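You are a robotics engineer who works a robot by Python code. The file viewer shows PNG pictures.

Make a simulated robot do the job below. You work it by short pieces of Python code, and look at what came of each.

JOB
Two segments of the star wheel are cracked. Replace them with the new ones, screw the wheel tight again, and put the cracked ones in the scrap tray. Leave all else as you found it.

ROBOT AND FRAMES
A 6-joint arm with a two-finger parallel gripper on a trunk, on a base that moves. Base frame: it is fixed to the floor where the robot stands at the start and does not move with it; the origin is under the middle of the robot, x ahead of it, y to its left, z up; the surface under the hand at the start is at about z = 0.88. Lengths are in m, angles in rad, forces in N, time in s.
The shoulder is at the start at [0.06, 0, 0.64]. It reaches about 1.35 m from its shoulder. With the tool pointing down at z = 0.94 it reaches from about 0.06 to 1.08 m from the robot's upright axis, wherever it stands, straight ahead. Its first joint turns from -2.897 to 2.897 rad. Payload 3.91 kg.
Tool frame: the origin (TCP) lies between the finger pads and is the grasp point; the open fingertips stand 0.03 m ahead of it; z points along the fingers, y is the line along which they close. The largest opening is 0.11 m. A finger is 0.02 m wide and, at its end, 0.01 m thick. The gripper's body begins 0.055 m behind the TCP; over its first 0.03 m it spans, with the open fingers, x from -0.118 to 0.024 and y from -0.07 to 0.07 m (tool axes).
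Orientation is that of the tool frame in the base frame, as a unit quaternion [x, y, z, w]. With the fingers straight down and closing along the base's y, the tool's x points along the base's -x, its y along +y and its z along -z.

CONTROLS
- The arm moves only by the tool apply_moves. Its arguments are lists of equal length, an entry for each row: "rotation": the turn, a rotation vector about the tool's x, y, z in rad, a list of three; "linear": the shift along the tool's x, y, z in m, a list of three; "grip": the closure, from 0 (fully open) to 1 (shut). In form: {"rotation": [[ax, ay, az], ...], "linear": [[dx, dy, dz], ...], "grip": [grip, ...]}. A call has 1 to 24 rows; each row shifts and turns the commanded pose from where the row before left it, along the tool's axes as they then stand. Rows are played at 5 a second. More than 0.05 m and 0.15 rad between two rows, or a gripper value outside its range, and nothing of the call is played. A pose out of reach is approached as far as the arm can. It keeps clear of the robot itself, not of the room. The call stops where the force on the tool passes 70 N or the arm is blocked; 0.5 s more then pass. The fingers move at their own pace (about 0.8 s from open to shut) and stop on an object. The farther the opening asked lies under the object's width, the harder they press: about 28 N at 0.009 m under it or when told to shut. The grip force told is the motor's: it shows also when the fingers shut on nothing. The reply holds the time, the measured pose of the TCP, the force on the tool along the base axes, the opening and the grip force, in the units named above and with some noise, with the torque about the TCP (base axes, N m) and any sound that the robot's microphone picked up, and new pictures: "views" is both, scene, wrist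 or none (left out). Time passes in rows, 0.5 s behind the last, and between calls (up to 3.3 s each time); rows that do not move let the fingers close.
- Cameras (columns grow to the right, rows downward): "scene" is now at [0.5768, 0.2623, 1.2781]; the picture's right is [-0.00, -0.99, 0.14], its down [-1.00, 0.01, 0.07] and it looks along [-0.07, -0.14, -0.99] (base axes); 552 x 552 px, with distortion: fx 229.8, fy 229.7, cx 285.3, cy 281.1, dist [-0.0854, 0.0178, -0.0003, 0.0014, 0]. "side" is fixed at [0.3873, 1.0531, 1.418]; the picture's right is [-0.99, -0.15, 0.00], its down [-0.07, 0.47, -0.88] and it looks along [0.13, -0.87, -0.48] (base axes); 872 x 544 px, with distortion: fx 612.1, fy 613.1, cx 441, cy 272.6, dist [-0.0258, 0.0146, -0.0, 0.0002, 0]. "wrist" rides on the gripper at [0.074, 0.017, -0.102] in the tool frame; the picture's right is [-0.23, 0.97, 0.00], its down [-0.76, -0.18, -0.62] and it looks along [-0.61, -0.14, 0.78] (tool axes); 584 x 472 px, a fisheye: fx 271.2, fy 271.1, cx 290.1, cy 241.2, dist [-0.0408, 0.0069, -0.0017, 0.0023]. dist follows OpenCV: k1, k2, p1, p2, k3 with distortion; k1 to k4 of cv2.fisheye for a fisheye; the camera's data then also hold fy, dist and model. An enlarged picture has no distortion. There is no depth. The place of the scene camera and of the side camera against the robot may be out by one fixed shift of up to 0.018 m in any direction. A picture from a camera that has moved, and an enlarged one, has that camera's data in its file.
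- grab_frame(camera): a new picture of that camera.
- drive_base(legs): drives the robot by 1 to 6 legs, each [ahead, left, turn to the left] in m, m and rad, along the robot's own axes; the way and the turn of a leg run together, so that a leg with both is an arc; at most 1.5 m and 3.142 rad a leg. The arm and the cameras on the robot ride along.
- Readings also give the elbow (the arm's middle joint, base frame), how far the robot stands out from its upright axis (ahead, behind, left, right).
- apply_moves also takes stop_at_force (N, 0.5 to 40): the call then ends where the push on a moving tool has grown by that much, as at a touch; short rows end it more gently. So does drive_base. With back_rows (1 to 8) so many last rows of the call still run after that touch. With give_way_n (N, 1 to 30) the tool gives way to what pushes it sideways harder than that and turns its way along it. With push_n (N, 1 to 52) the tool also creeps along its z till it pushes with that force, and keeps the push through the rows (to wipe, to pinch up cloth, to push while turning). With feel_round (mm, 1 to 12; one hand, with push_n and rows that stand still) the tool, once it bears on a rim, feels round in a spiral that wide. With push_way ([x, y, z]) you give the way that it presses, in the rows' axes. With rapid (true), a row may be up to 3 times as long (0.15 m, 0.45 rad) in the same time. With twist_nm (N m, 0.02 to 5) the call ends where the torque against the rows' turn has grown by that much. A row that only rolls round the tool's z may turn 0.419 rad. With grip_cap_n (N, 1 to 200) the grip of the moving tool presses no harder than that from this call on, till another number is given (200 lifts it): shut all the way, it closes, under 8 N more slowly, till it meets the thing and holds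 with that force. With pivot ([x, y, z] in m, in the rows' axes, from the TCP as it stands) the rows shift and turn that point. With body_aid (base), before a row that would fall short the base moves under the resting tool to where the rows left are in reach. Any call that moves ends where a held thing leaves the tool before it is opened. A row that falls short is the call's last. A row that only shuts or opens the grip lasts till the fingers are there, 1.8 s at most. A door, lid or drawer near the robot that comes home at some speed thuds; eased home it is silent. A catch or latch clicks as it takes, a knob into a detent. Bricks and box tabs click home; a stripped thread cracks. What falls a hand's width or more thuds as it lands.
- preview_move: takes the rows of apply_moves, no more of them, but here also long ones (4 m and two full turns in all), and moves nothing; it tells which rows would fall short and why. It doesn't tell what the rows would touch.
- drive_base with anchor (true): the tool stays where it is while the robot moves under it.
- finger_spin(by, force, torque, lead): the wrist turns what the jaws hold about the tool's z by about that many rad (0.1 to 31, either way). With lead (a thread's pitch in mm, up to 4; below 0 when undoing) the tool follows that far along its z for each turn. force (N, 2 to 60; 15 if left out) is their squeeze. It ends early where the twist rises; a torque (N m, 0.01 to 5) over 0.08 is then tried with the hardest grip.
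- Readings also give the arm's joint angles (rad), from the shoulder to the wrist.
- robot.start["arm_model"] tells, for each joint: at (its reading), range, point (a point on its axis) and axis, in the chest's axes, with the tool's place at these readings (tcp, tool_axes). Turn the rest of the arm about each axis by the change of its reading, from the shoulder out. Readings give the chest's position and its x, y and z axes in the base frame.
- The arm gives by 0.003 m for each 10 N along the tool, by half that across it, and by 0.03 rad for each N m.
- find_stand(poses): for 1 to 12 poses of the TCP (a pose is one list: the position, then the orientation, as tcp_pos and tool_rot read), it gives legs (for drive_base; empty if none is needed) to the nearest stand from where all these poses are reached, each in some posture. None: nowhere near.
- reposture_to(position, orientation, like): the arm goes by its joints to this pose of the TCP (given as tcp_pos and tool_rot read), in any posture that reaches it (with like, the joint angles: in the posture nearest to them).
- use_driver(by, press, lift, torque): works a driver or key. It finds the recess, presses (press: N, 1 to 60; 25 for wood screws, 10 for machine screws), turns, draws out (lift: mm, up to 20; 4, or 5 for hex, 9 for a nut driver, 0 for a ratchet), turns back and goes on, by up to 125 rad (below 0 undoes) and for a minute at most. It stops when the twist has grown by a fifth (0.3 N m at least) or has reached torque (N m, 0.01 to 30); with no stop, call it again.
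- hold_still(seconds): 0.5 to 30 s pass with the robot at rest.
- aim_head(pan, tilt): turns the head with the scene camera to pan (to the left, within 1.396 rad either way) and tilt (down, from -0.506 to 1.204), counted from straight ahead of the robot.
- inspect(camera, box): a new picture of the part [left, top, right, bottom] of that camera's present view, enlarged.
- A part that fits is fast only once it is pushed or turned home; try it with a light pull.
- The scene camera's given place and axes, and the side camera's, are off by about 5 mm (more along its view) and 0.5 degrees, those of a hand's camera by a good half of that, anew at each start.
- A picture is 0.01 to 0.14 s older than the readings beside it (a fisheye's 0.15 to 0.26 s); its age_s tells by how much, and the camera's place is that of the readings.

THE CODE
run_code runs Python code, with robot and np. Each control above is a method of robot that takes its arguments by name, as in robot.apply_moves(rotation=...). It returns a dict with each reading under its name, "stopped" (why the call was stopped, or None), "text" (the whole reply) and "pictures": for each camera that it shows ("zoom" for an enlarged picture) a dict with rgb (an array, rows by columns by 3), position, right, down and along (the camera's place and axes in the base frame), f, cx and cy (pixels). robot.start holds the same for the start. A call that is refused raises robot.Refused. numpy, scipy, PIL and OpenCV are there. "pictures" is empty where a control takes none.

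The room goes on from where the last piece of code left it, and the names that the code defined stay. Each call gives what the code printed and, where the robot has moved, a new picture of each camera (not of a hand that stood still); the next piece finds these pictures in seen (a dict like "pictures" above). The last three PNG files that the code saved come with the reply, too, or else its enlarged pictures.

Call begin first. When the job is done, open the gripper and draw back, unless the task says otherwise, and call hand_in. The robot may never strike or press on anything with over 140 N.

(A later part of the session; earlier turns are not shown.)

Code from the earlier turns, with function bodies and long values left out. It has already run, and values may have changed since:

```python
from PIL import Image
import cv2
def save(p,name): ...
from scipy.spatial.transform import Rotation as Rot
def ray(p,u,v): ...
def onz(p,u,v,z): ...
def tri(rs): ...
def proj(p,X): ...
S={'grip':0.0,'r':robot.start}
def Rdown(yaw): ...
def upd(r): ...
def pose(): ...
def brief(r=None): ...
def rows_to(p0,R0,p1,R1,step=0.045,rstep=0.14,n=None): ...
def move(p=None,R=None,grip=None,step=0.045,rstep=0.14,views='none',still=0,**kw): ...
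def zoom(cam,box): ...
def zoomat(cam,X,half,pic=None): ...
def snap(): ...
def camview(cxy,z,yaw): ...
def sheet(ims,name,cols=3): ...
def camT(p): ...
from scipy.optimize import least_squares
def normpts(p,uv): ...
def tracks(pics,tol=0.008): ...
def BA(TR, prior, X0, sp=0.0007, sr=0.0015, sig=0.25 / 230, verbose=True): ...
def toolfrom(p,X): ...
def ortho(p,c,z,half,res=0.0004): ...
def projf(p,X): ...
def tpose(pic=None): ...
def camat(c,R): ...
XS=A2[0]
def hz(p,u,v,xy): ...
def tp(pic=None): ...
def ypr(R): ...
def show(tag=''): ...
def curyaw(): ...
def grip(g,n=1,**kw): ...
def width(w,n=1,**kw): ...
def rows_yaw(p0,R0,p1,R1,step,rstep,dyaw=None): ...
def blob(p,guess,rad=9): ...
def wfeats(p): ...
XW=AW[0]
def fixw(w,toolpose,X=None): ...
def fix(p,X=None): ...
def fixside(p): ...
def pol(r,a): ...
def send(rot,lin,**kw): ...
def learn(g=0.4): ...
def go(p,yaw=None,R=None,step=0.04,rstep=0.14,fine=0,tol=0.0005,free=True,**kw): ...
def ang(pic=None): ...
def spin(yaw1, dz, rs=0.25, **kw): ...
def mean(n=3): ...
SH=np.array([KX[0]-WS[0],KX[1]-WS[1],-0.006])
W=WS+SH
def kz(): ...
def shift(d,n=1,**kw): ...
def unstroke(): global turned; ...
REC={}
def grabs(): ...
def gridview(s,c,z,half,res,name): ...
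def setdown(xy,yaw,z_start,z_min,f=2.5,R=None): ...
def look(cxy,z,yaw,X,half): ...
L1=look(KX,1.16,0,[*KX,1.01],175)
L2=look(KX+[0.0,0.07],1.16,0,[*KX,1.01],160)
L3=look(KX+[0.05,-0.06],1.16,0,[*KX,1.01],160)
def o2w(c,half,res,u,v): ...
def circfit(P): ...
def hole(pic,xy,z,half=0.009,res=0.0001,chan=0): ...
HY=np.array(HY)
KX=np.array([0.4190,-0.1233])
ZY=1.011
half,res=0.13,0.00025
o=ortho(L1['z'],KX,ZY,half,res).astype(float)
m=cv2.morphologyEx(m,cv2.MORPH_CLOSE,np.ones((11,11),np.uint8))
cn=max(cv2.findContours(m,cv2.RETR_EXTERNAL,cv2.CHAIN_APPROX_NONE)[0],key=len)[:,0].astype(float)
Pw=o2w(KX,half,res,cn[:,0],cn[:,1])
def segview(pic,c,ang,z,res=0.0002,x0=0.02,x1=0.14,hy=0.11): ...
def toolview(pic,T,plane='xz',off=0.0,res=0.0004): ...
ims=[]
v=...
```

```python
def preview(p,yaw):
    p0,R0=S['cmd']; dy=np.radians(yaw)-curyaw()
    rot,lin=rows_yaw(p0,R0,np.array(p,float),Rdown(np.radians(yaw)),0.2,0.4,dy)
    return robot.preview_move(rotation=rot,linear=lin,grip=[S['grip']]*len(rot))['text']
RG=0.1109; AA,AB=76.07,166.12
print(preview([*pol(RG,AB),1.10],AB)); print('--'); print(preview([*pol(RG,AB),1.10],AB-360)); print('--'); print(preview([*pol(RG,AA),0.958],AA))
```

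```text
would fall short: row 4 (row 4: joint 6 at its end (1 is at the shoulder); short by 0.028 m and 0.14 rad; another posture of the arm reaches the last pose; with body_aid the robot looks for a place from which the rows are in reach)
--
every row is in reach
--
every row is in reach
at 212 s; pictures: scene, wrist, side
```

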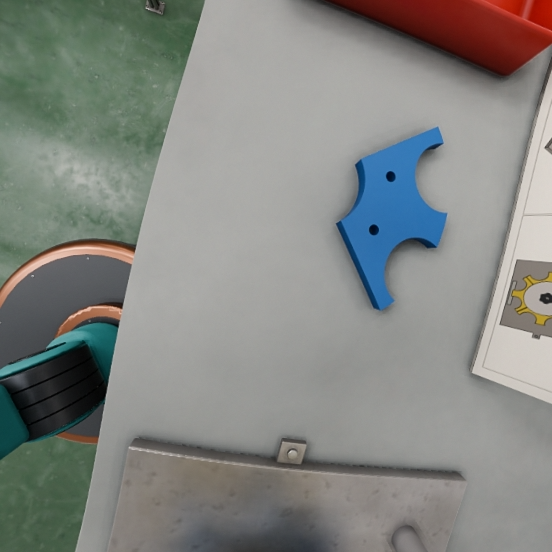

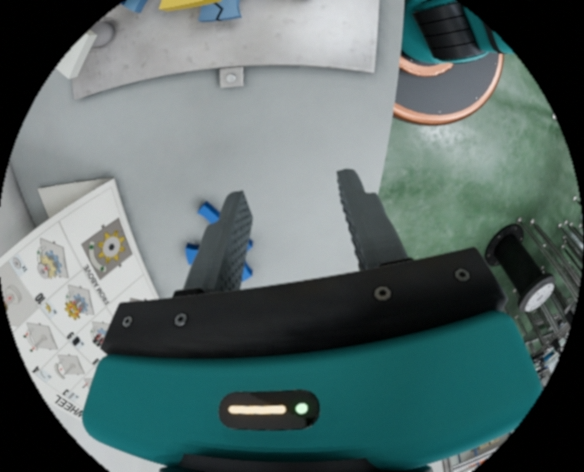

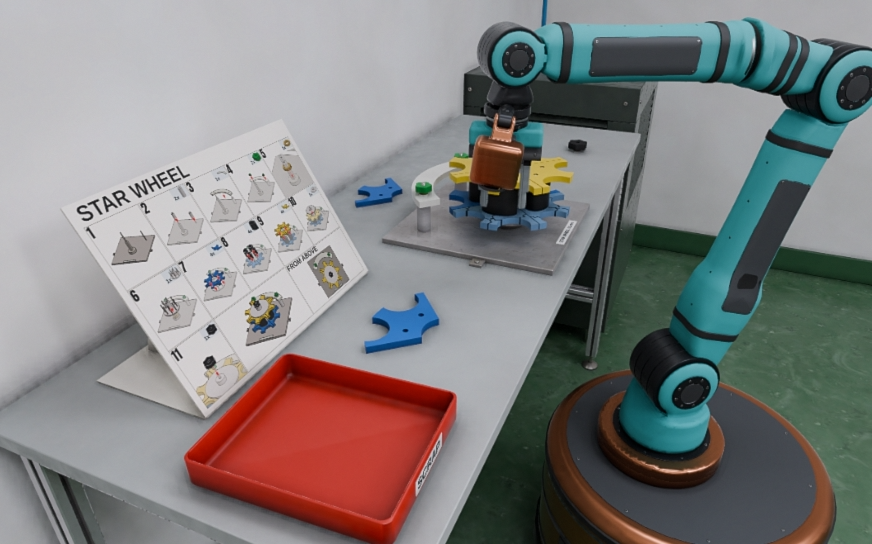

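```python
go([0.42,0.05,1.16],yaw=30)
r=upd(robot.drive_base(legs=[[0,0.09,0]])); print(r['text'])
upd(robot.hold_still(seconds=1.0))
S['cmd']=tp(); show()
def holes(Ls,angs,z,R=0.064):
    out=[]
    for a in angs:
        rs=[]
        for L in Ls:
            c,r=hole(L['z'],pol(R,a),z); o=L['z']['position']; w=np.array([*c,z])-o; rs.append((o,w/np.linalg.norm(w)))
        x,e=tri(rs); out.append(x); d=x[:2]-KX
        print(x,np.round(np.array(e)*1000,2),'r',round(r*1000,2),'R',round(np.hypot(*d)*1000,2),'ang',round(np.degrees(np.arctan2(d[1],d[0])),2))
    return np.array(out)
L2=look(KX+[0.0,0.06],1.16,0,[*KX,1.01],150)
L3=look(KX+[0.04,-0.05],1.16,60,[*KX,1.01],150)
H2=holes((L2,L3),76+22.5+45*np.arange(8),1.011); print(H2.mean(0))
save(L3['z'],'a.png')
```

```text
time: 215.6
tcp_pos: [0.4221, 0.1411, 1.1612]
tool_rot: [-0.26, 0.966, 0.001, -0.001]
ft_force: [-0.4, 0.1, 0.4]
torque: [-0.01, -0.01, 0.01]
grip_width: 0.0505
grip_force: 0.0
joint angles: [-0.138, -0.356, 0.0, 1.724, 0.0, 1.773, -0.387]
elbow: [-0.1008, 0.0691, 1.2125]
robot x, y, heading: [0.0003, 0.092, -0.001]
stands out: [0.55, 0.305, 0.305, 0.305]
chest position: [0.0605, 0.0914, 0.6393]
chest axes: [[1.0, 0.0, -0.0012], [0.0, 1.0, -0.0001], [0.0012, 0.0001, 1.0]]
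head pan, tilt: [-0.145, 0.07]
 p [0.4214 0.1411 1.1603] rpy [ 0.09  0.07 30.02] F [0.0, -0.3, 1.1] T [0.0, -0.01, -0.02] w 0.0505 gf 0.1  
[ 0.4095 -0.0602  1.0109] [0.34 0.34] r 4.52 R 63.77 ang 98.54
[ 0.3675 -0.0856  1.011 ] [0.34 0.34] r 4.53 R 63.78 ang 143.77
[ 0.3557 -0.1331  1.0111] [0.36 0.36] r 4.53 R 64.02 ang -171.16
[ 0.3811 -0.1751  1.0111] [0.36 0.36] r 4.53 R 64.2 ang -126.18
[ 0.4286 -0.1869  1.0112] [0.36 0.36] r 4.57 R 64.34 ang -81.37
[ 0.4707 -0.1616  1.0112] [0.39 0.39] r 4.56 R 64.31 ang -36.55
[ 0.4824 -0.1141  1.0111] [0.34 0.34] r 4.55 R 64.09 ang 8.25
[ 0.4571 -0.0721  1.011 ] [0.29 0.29] r 4.53 R 63.86 ang 53.32
[ 0.4191 -0.1236  1.0111]
at 221 s; pictures: scene, wrist, side, a.png
```

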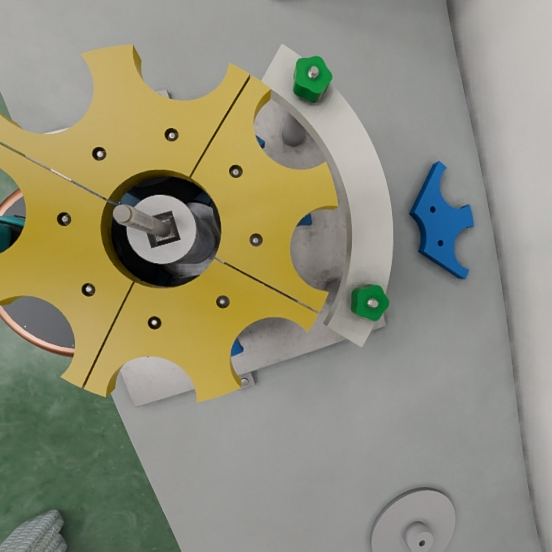

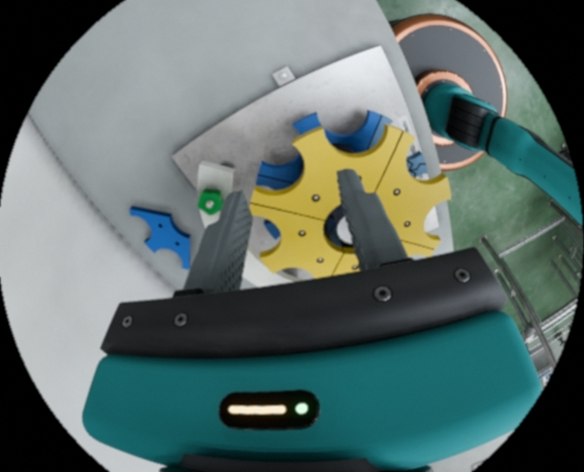

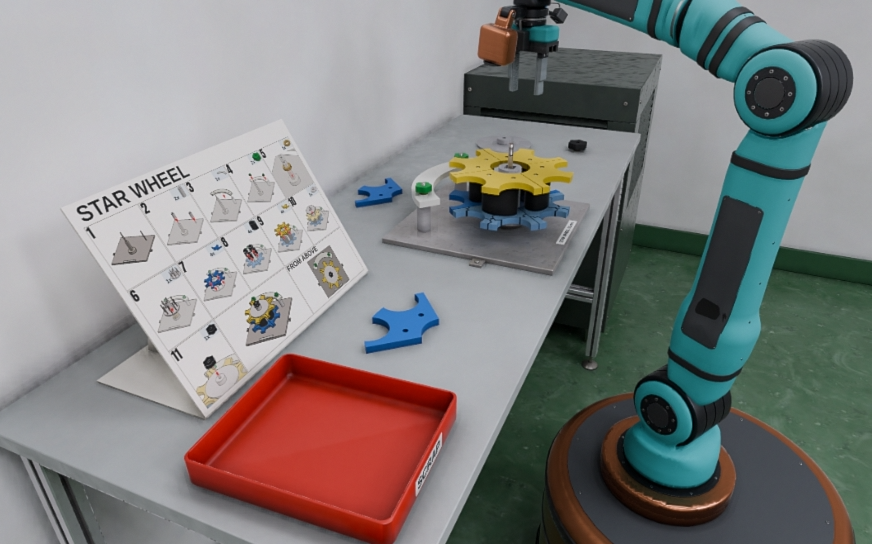

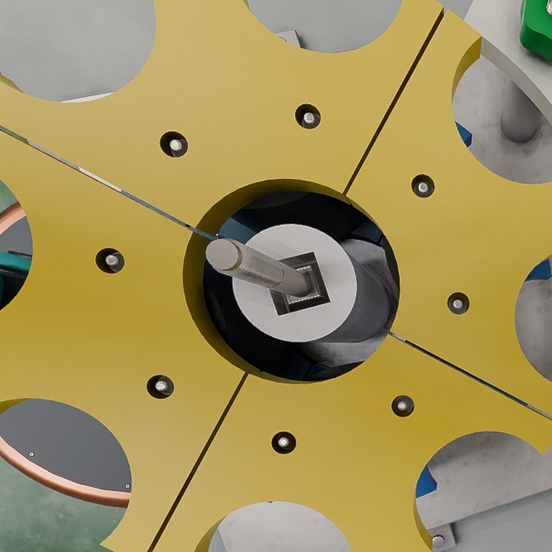

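```python
def zoomraw(cam,picfixed,X,half):
    u,v=projf(picfixed,X)[0]; H,Wd=picfixed['rgb'].shape[:2]
    return zoom(cam,[max(0,u-half),max(0,v-half),min(Wd,u+half),min(H,v+half)])
def fixwz(z,w,T):
    # zoomed wrist picture: keep its turn relative to the full wrist picture
    Rrel=camT(w)[1].inv()*camT(z)[1]; pt,Rt=T; q=dict(z); M=(Rt*XW[1]*Rrel).as_matrix()
    q['position']=pt+Rt.apply(XW[0]); q['right'],q['down'],q['along']=M[:,0],M[:,1],M[:,2]; return q
CV=[]
width(0.11,1)
for (dx,dy),z,yaw in [((0,0),1.15,110),((0.02,0.02),1.19,55),((0,0),1.14,0),((-0.02,0.02),1.18,-50),((0,0),1.15,-105),((0.0,-0.02),1.14,-150),((-0.01,0),1.16,-194)]:
    R=Rdown(np.radians(yaw)); off=R.apply(XS[0])+SH
    go([KX[0]+dx-off[0],KX[1]+dy-off[1],z],yaw=yaw); upd(robot.hold_still(seconds=0.5))
    g=grabs(); T=tp(g['scene']); g['T']=T
    g['zs']=zoomraw('scene',fix(g['scene']),[*KX,ZY],135)
    g['zw']=zoomraw('wrist',fixw(g['wrist'],T),[*KX,ZY],85)
    CV.append(g); print(yaw,S['r']['joint angles'], (camT(g['wrist'])[1].inv()*camT(g['zw'])[1]).as_rotvec(), g['zw']['f'],g['zw']['cx'],g['zw']['cy'])
sheet([g['zs']['rgb'] for g in CV],'a.png',4); sheet([g['zw']['rgb'] for g in CV],'b.png',4)
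```

```text
110 [0.691, -0.148, 0.0, 1.578, -0.002, 1.714, -2.615] [0. 0. 0.] 848.8 255.2 340.7
55 [0.707, -0.267, 0.0, 1.602, 0.0, 1.803, -1.667] [0. 0. 0.] 796.0 258.6 495.4
0 [0.649, -0.419, 0.0, 1.806, 0.003, 1.754, -0.649] [0. 0. 0.] 849.4 266.4 340.6
-50 [0.353, -0.426, 0.0, 1.738, -0.005, 1.829, 0.517] [0. 0. 0.] 848.2 258.8 344.5
-105 [0.302, -0.262, 0.0, 1.672, 0.0, 1.73, 1.527] [0. 0. 0.] 846.9 295.8 351.3
-150 [0.419, -0.14, 0.0, 1.587, 0.003, 1.695, 2.197] [0. 0. 0.] 844.6 354.9 329.8
-194 [0.525, -0.108, 0.0, 1.52, 0.002, 1.728, 2.859] [0. 0. 0.] 842.7 288.5 365.4
at 239 s; pictures: scene, wrist, side
```

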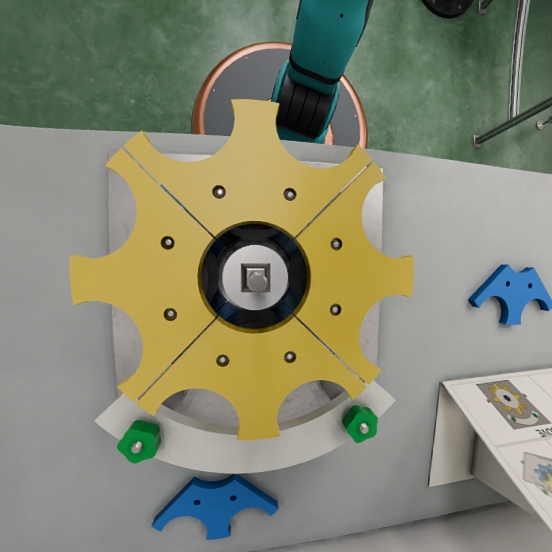

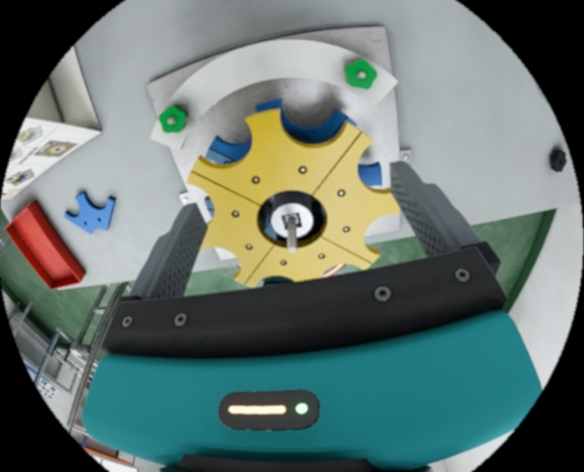

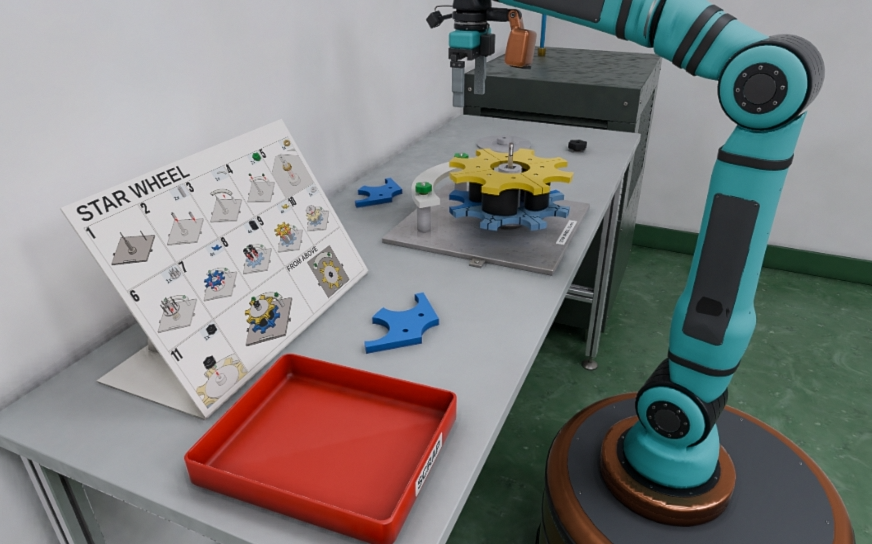

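```python
angs=76.1+22.5+45*np.arange(8)
def measure(pic,z=ZY):
    out=[]
    for k,a in enumerate(angs):
        try: c,r=hole(pic,pol(0.064,a),z)
        except Exception as e: continue
        if 0.0038<r<0.0052 and np.linalg.norm(c-pol(0.064,a))<0.003: out.append((k,projf(pic,[*c,z])[0]))
    return out
OS=[(g['zs'],measure(fix(g['zs']))) for g in CV]
OW=[(g['zw'],g['T'],measure(fixw(g['zw'],g['T']))) for g in CV]
print([len(o[1]) for o in OS],[len(o[2]) for o in OW])
def mk(X,x): return (X[0]+x[:3],X[1]*Rot.from_rotvec(x[3:6]))
def fs(x):
    X=mk(XS,x); H=np.c_[x[6:22].reshape(8,2),np.full(8,x[22])]; r=[]
    for z,ob in OS:
        q=fix(z,X)
        for k,uv in ob: r+=list((projf(q,H[k])[0]-uv)/0.3)
    return np.r_[r,x[:2]/0.002,x[2]/0.0001,x[3:6]/0.003]
x0=np.r_[np.zeros(6),HY[:,:2].ravel(),ZY]
s=least_squares(fs,x0,x_scale=0.001,loss='soft_l1'); print('scene',s.x[:3]*1000,np.degrees(s.x[3:6]),'rms px',np.sqrt(np.mean(fs(x0)[:-6]**2))*0.3,np.sqrt(np.mean(s.fun[:-6]**2))*0.3,s.x[6:22].reshape(8,2).mean(0),s.x[22])
XS2=mk(XS,s.x); HH=np.c_[s.x[6:22].reshape(8,2),np.full(8,s.x[22])]
def fw(x):
    X=mk(XW,x); H=HH+[x[6],x[7],0]; r=[]
    for z,T,ob in OW:
        q=fixw(z,T,X)
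        for k,uv in ob: r+=list((projf(q,H[k])[0]-uv)/0.3)
    return np.r_[r,x[:3]/0.002,x[3:6]/0.003]
s2=least_squares(fw,np.zeros(8),x_scale=0.001,loss='soft_l1'); print('wrist',s2.x[:3]*1000,np.degrees(s2.x[3:6]),s2.x[6:]*1000,np.sqrt(np.mean(fw(np.zeros(8))[:-6]**2))*0.3,np.sqrt(np.mean(s2.fun[:-6]**2))*0.3)
XW2=mk(XW,s2.x)
for g in CV:
    a=[hole(fix(g['zs'],XS2),h[:2],h[2])[0]-h[:2] for h in HH]; b=[hole(fixw(g['zw'],g['T'],XW2),h[:2],h[2])[0]-h[:2] for h in HH]
    print(np.round(np.median(a,0)*1000,2),np.round(np.median(b,0)*1000,2))
```

```text
[8, 8, 8, 8, 8, 8, 8] [8, 8, 8, 8, 8, 8, 8]
scene [-0.3131  0.1678  0.0002] [ 0.0118 -0.0532  0.0114] rms px 1.2597442894374502 0.07483214904356152 [ 0.4193 -0.123 ] 1.0110688434401407
wrist [ 0.4142 -0.0423  0.6763] [ 0.0476 -0.0931 -0.0007] [-0.407  -0.3837] 2.5854143982365483 0.13407581748440314
[ 0.05 -0.01] [-0.34 -0.41]
[0.01 0.02] [-0.45 -0.4 ]
[-0.03  0.03] [-0.44 -0.34]
[ 0.01 -0.01] [-0.4 -0.4]
[ 0.   -0.03] [-0.46 -0.52]
[-0.02  0.02] [-0.38 -0.38]
[-0.02 -0.02] [-0.42 -0.34]
at 239 s; pictures: none, as the robot has not moved
```

```python
XS=XS2; XW=XW2; SH=SH+[-0.0004,-0.00037,0]; HH=HH+[-0.0004,-0.00037,0]; KX=HH[:,:2].mean(0); W[:2]=KX; print(KX)
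def segpose(h1,h2):
    # h1: hole at +22.5 deg, h2: hole at -22.5 deg -> wheel centre of the segment and its tooth angle
    m=(h1[:2]+h2[:2])/2; t=(h1[:2]-h2[:2]); d=np.linalg.norm(t); t/=d; e=np.array([t[1],-t[0]])
    return m-e*0.06405*np.cos(np.radians(22.5)),np.degrees(np.arctan2(e[1],e[0])),d
cA,AA,_=segpose(HH[0],HH[7]); cB,AB,_=segpose(HH[2],HH[1]); print(cA,AA,cB,AB,_)
def dirv(a): return np.array([np.cos(np.radians(a)),np.sin(np.radians(a))])
gA=cA+RG*dirv(AA); gB=cB+RG*dirv(AB); YB=AB-360; YA=AA
width(0.055,1)
go([*gB,1.14],yaw=YB); go([*gB,1.055],yaw=YB,fine=2); show()
go([*gB,1.0305],yaw=YB,step=0.005,stop_at_force=5,fine=3,tol=0.0006); show()
def wz(box=[150,30,450,270]):
    g=grabs(); T=tp(g['scene']); z=zoom('wrist',box); return fixw(z,T),T,z
w,T,_=wz(); save(w,'a.png')
```

```text
[ 0.4189 -0.1234]
[ 0.4189 -0.1234] 76.09874988511787 [ 0.4189 -0.1234] 166.0777189510641 0.04901373861771356
 p [ 0.3113 -0.0964  1.0552] rpy [ -0.03  -0.1  166.02] F [0.4, -0.4, 1.0] T [0.0, 0.0, 0.01] w 0.0549 gf 0.1  
 p [ 0.3111 -0.0966  1.0304] rpy [ -0.02  -0.09 166.02] F [0.5, 0.3, -0.8] T [0.03, 0.0, 0.01] w 0.0549 gf 0.0
at 247 s; pictures: scene, wrist, side, a.png
```

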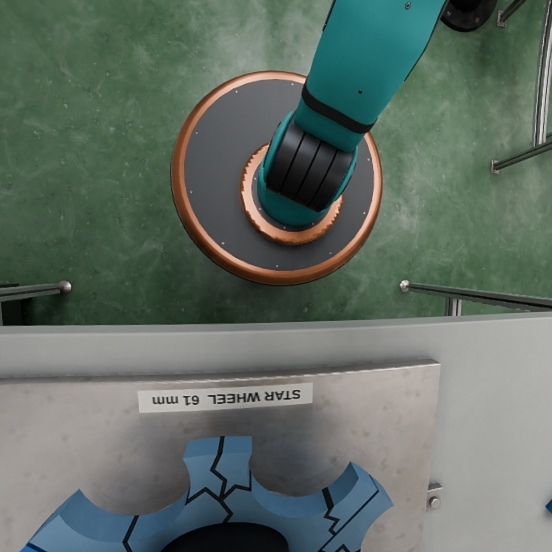

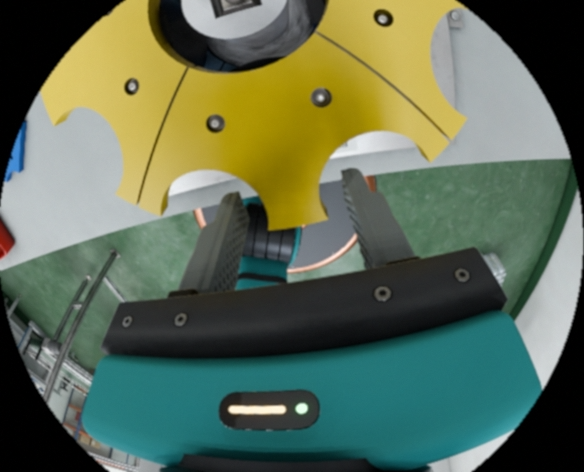

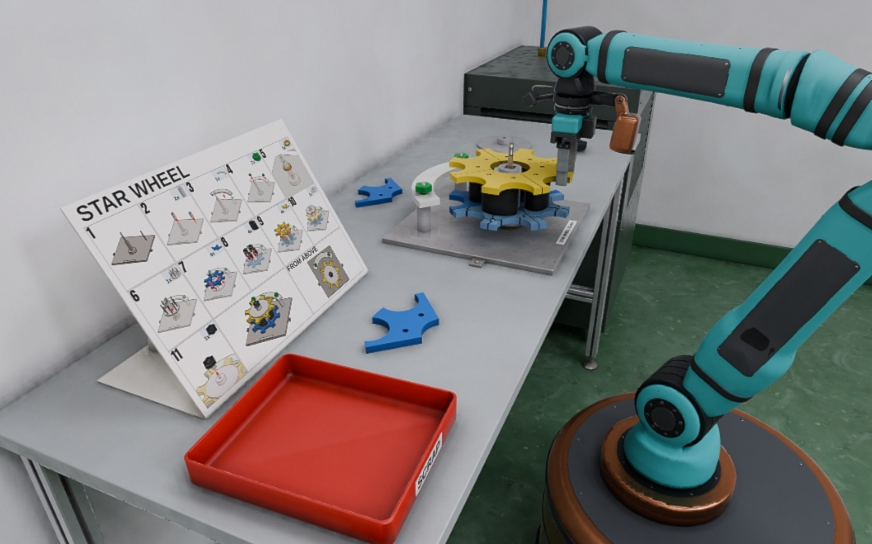

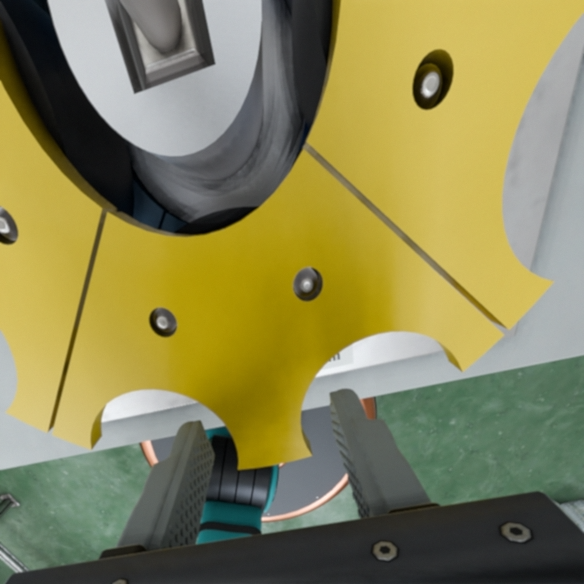

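```python
WB=[170,70,400,250]
width(0.037,1); grip(1.0,2); show(); print(mean())
w0,T0,_=wz(WB); REC['yB0']=(w0,T0)
r=go([*gB,1.036],yaw=YB,step=0.001,stop_at_force=6,free=False); show()
if not r['stopped']:
    r=go([*gB,1.055],yaw=YB,step=0.002,stop_at_force=6,free=False); show(); print(mean())
w1,T1,_=wz(WB); REC['yB1']=(w1,T1)
sheet([w0['rgb'],w1['rgb']],'a.png',2)
save(zoom('side',[490,120,610,220]),'b.png')
```

```text
p [ 0.3112 -0.096   1.0306] rpy [  0.04   0.4  166.01] F [-0.1, 0.2, 2.4] T [-0.01, -0.02, -0.03] w 0.0325 gf 28.2  
[-0.66  0.01  1.69]
 p [ 0.3113 -0.0971  1.0346] rpy [ -0.06   0.08 166.06] F [-2.1, 2.6, -1.6] T [0.07, 0.15, 0.03] w 0.0325 gf 27.8  
 p [ 0.3117 -0.0964  1.054 ] rpy [  0.02   0.26 166.02] F [0.3, 0.2, -0.8] T [0.0, -0.01, -0.01] w 0.0325 gf 27.7  
[-0.1  -0.17 -0.56]
at 254 s; pictures: scene, wrist, side, a.png, b.png
```

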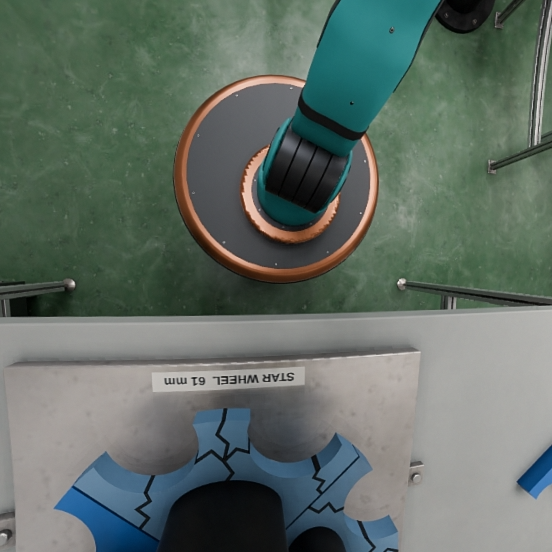

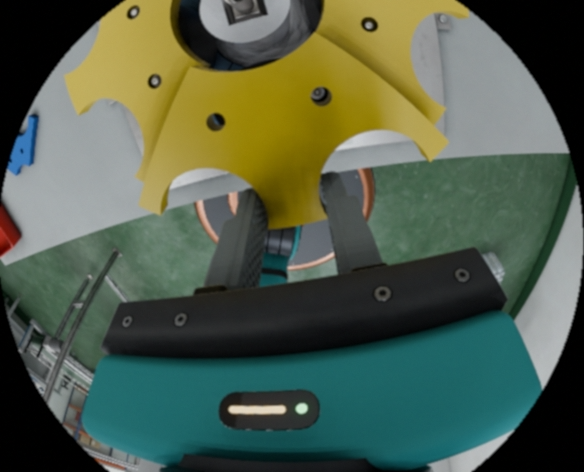

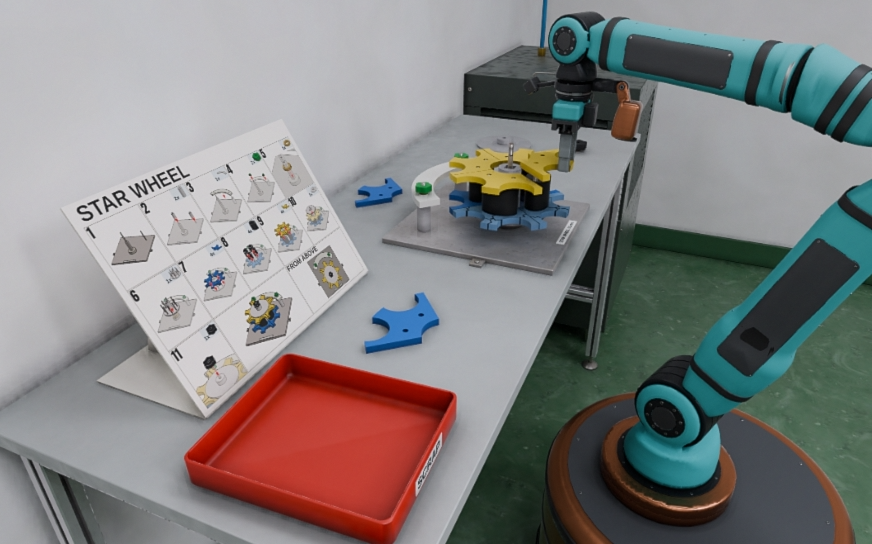

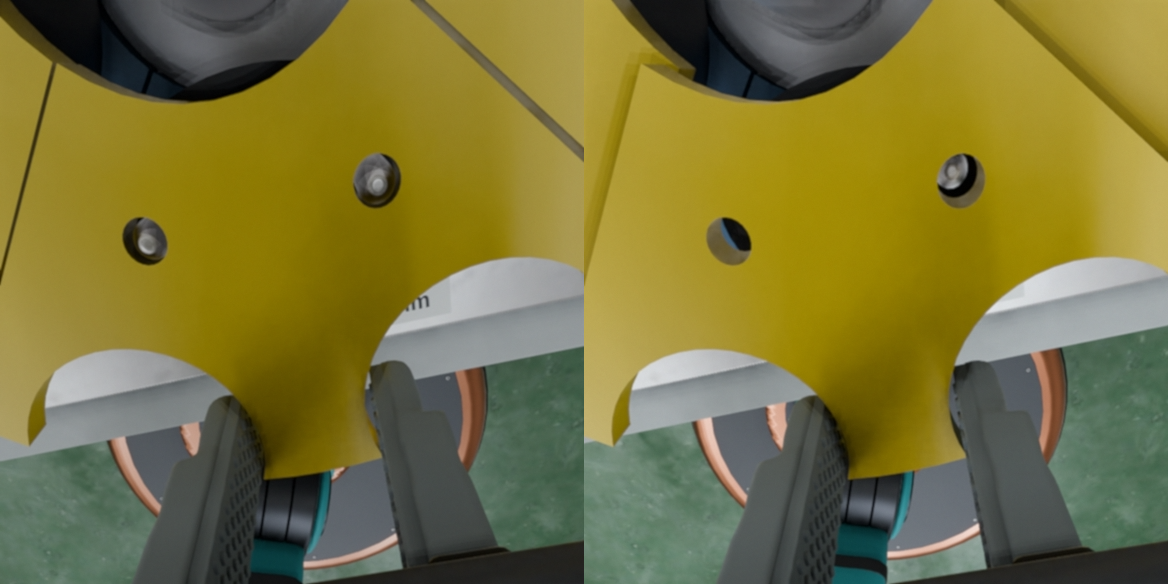

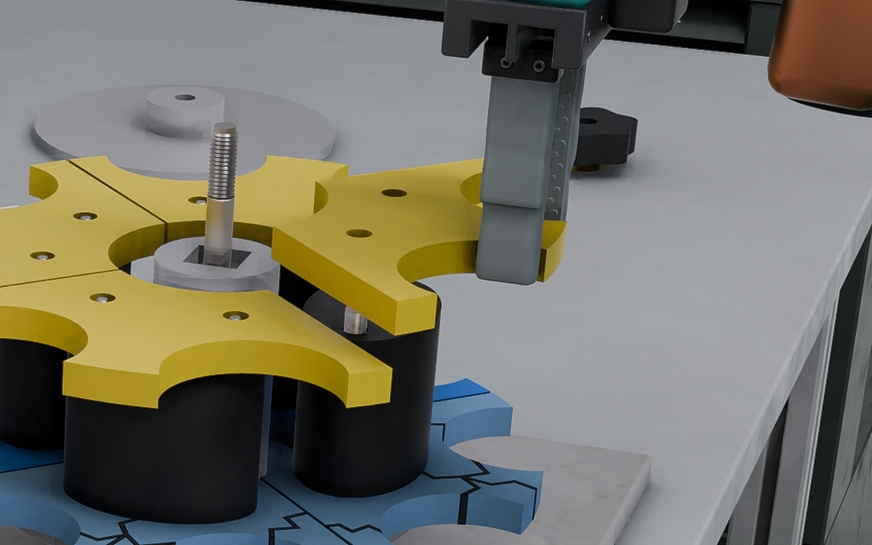

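```python
def park(name,xy,yaw,zs,zmin,wopen,f=2.5,zup=1.13):
    p=S['cmd'][0]; go([p[0],p[1],zup]); go([*xy,zup],yaw=yaw,step=0.035,rstep=0.12)
    setdown(xy,yaw,zs,zmin,f)
    w=wz(WB); REC[name+'_down']=w[:2]; REC[name+'_at']=w[1]
    width(S['r']['grip_width']+0.005,1); width(wopen,1)
    w2=wz(WB); REC[name+'_rel']=w2[:2]
    p=S['cmd'][0]; go([p[0],p[1],p[2]+0.05],step=0.0125); go([p[0],p[1],zup])
    return w[0]['rgb'],w2[0]['rgb']
ims=park('yB',(0.36,-0.49),-90,0.922,0.900,0.055)
go([*gA,1.13],yaw=YA); go([*gA,1.055],yaw=YA,fine=2)
go([*gA,1.0305],yaw=YA,step=0.005,stop_at_force=5,fine=3,tol=0.0006); show()
w,T,_=wz(WB); sheet([*ims,w['rgb']],'a.png',3)
```

```text
down p [ 0.3607 -0.4892  0.9113] rpy [  0.11  -0.09 -90.24] F [0.0, 0.2, -1.2] T [-0.04, -0.01, 0.01] w 0.0325 gf 28.4 stopped in row 9: the force on the tool changed by as much as was asked; the commanded pose now lies on the row's line, as far along as the tool got 
 p [ 0.446  -0.0155  1.0306] rpy [ 0.07 -0.28 76.13] F [-0.2, -1.6, 0.4] T [0.01, 0.04, -0.03] w 0.0545 gf 0.2
at 280 s; pictures: scene, wrist, side, a.png
```

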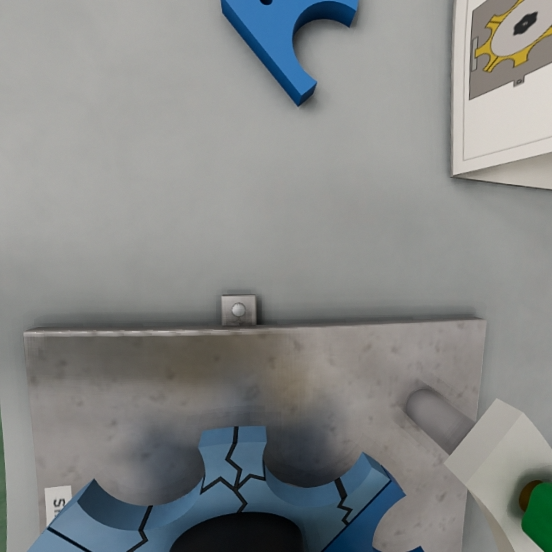

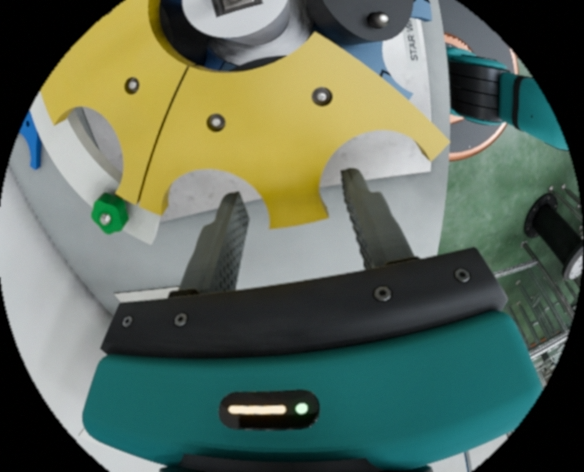

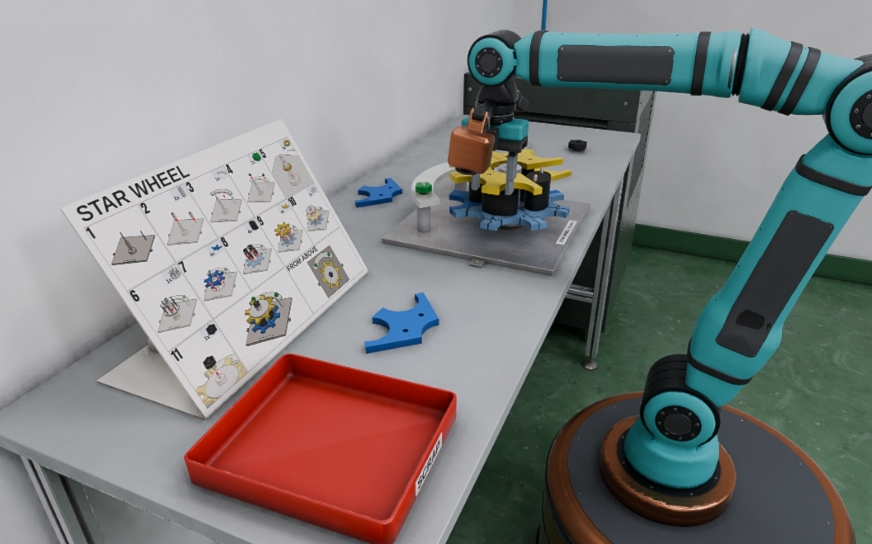

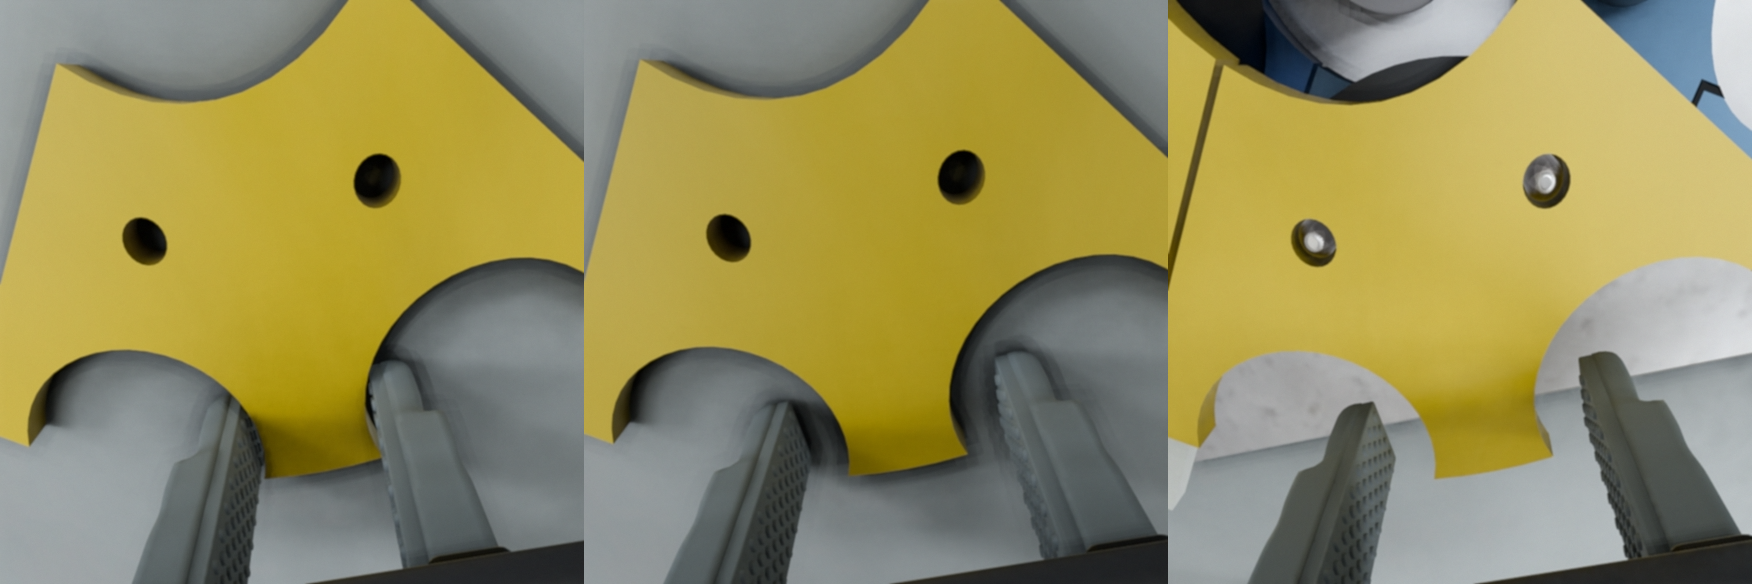

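```python
width(0.037,1); grip(1.0,2); show()
w0,T0,_=wz(WB); REC['yA0']=(w0,T0)
r=go([*gA,1.036],yaw=YA,step=0.001,stop_at_force=6,free=False); show()
assert not r['stopped']
r=go([*gA,1.055],yaw=YA,step=0.002,stop_at_force=6,free=False); show()
assert not r['stopped']
w1,T1,_=wz(WB); REC['yA1']=(w1,T1)
ims=park('yA',(0.57,-0.51),-90,0.920,0.900,0.055)
sheet([w0['rgb'],w1['rgb'],*ims],'a.png',2)
LA=look(pol(0.059,AA),1.13,0,[*pol(0.059,AA),1.0],110)
LB=look(pol(0.059,AB),1.13,0,[*pol(0.059,AB),1.0],110)
def grid(v,x1=0.14,hy=0.11,res=0.0002):
    v=v.copy()
    for x in np.arange(0.03,0.14,0.01):
        r=int(round((x1-x)/res)); cv2.line(v,(0,r),(v.shape[1],r),(255,0,0),1); cv2.putText(v,'%.2f'%x,(2,r-2),0,0.5,(255,0,0),1)
    for y in np.arange(-0.06,0.061,0.02):
        r=int(round((hy-y)/res)); cv2.line(v,(r,0),(r,v.shape[0]),(255,0,0),1)
    return v
br=lambda v:(255*(v/255.)**0.6).astype(np.uint8)
sheet([grid(br(segview(LA['z'],KX,AA,0.999,x0=0.0))),grid(br(segview(LB['z'],KX,AB,0.999,x0=0.0)))],'b.png',1)
```

```text
p [ 0.4453 -0.0157  1.0306] rpy [ 0.15 -0.29 76.14] F [0.8, -0.9, 0.1] T [0.02, -0.02, -0.02] w 0.0322 gf 28.2  
 p [ 0.4449 -0.0158  1.0353] rpy [ 0.21  0.06 76.13] F [-0.1, 0.8, -0.7] T [0.01, -0.01, -0.01] w 0.0322 gf 28.1  
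 p [ 0.445  -0.0156  1.0541] rpy [ 0.23  0.07 76.11] F [-0.2, -0.8, -0.5] T [0.01, 0.0, -0.01] w 0.0322 gf 28.3  
down p [ 0.5708 -0.5101  0.9105] rpy [  0.07   0.07 -90.14] F [-0.6, 0.0, -0.3] T [-0.03, -0.01, 0.03] w 0.0322 gf 28.3 stopped in row 9: the force on the tool changed by as much as was asked; the commanded pose now lies on the row's line, as far along as the tool got
at 308 s; pictures: scene, wrist, side, a.png, b.png
```

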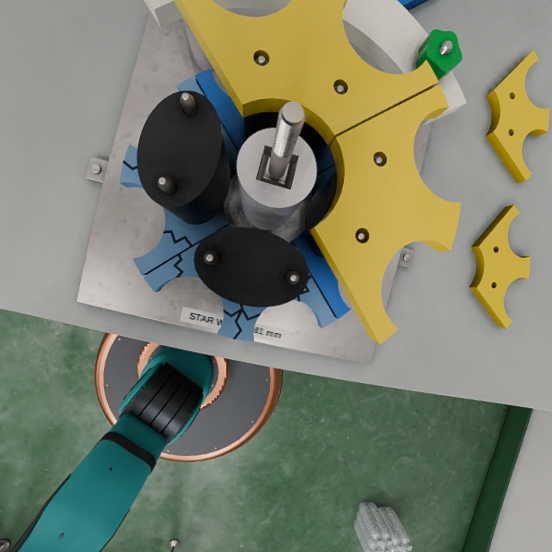

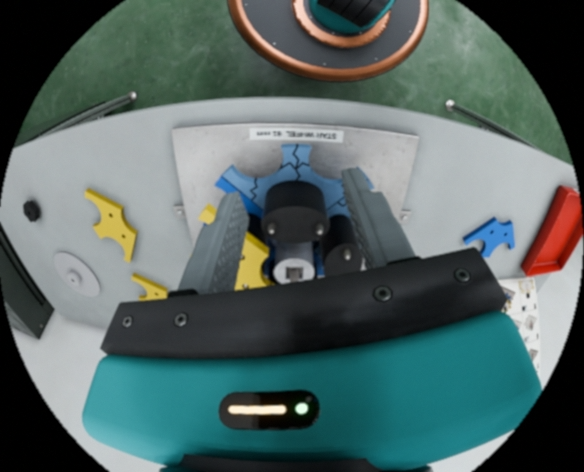

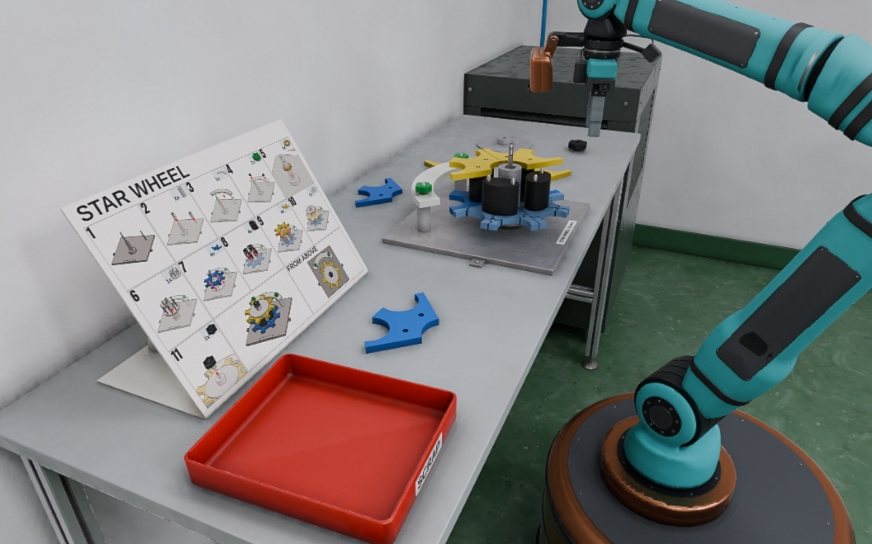

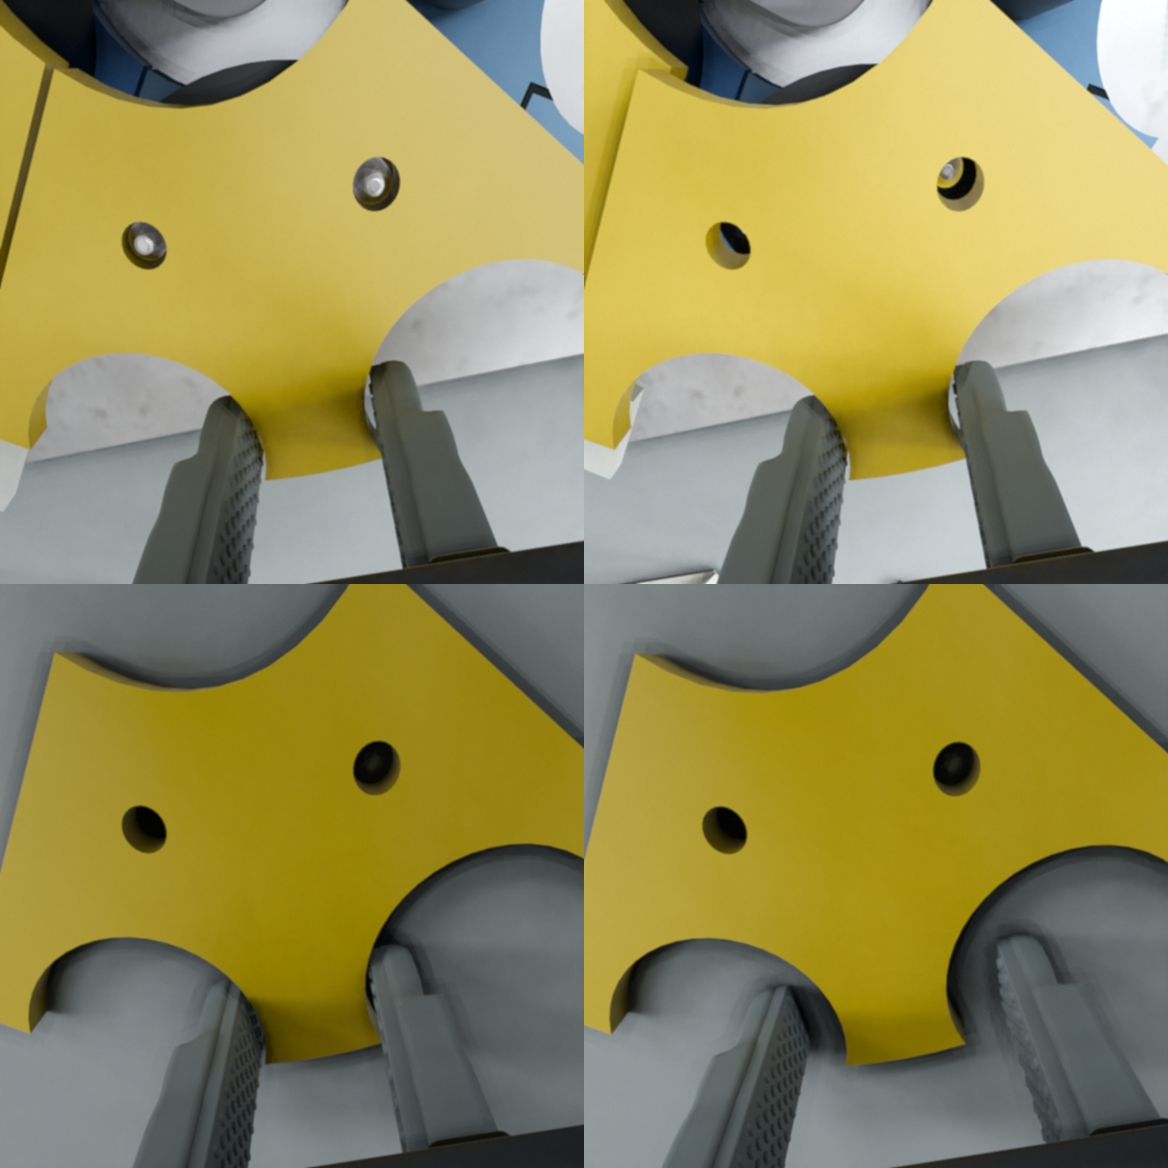

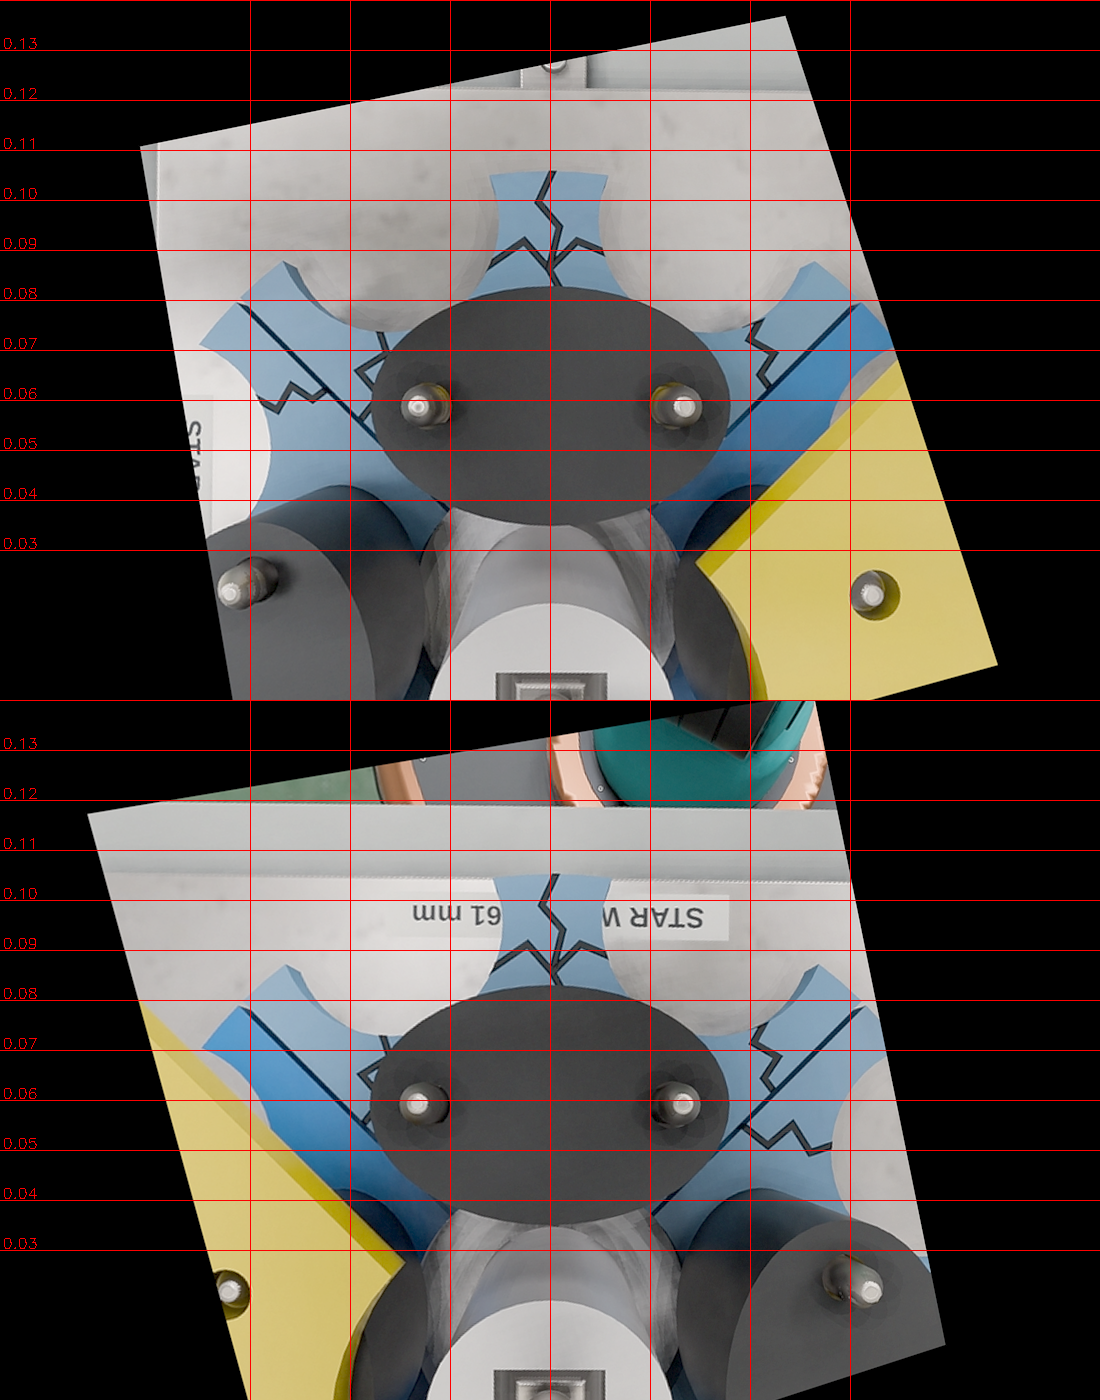

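```python
width(0.078,1)
go([0.42,0.14,1.14],yaw=-85); go([0.42,0.16,1.03],yaw=-85); T=tp()
f=fixside(robot.grab_frame(camera='side')['pictures']['side']); u,v=projf(f,T[0]+[0,0,0.02])[0]
zz=fixside(zoom('side',[u-70,v-50,u+70,v+50]))
def toolview2(pic,T,off,res=0.00015):
    p,R=T; a=np.arange(-0.08,0.08,res); zs_=np.arange(-0.07,0.045,res); Z,A=np.meshgrid(zs_,a,indexing='ij')
    L=np.stack([np.full_like(A,off),A,Z],-1)
    uv=projf(pic,p+R.apply(L.reshape(-1,3))).astype(np.float32).reshape(*A.shape,2)
    v=cv2.remap(pic['rgb'].astype(np.uint8),uv[...,0],uv[...,1],cv2.INTER_CUBIC)
    for x in np.arange(-0.07,0.08,0.01):
        u=int((x+0.08)/res); cv2.line(v,(u,0),(u,v.shape[0]),(255,255,0),1); cv2.putText(v,'%d'%round(x*1000),(u+1,12),0,0.4,(255,0,0),1)
    for z in np.arange(-0.06,0.05,0.01):
        u=int((z+0.07)/res); cv2.line(v,(0,u),(v.shape[1],u),(255,255,0),1); cv2.putText(v,'%d'%round(z*1000),(1,u-2),0,0.4,(255,0,0),1)
    return v
Image.fromarray(toolview2(zz,T,0.01)).save('a.png'); print(S['r']['grip_width'])
```

```text
0.0785
at 312 s; pictures: scene, wrist, side, a.png
```

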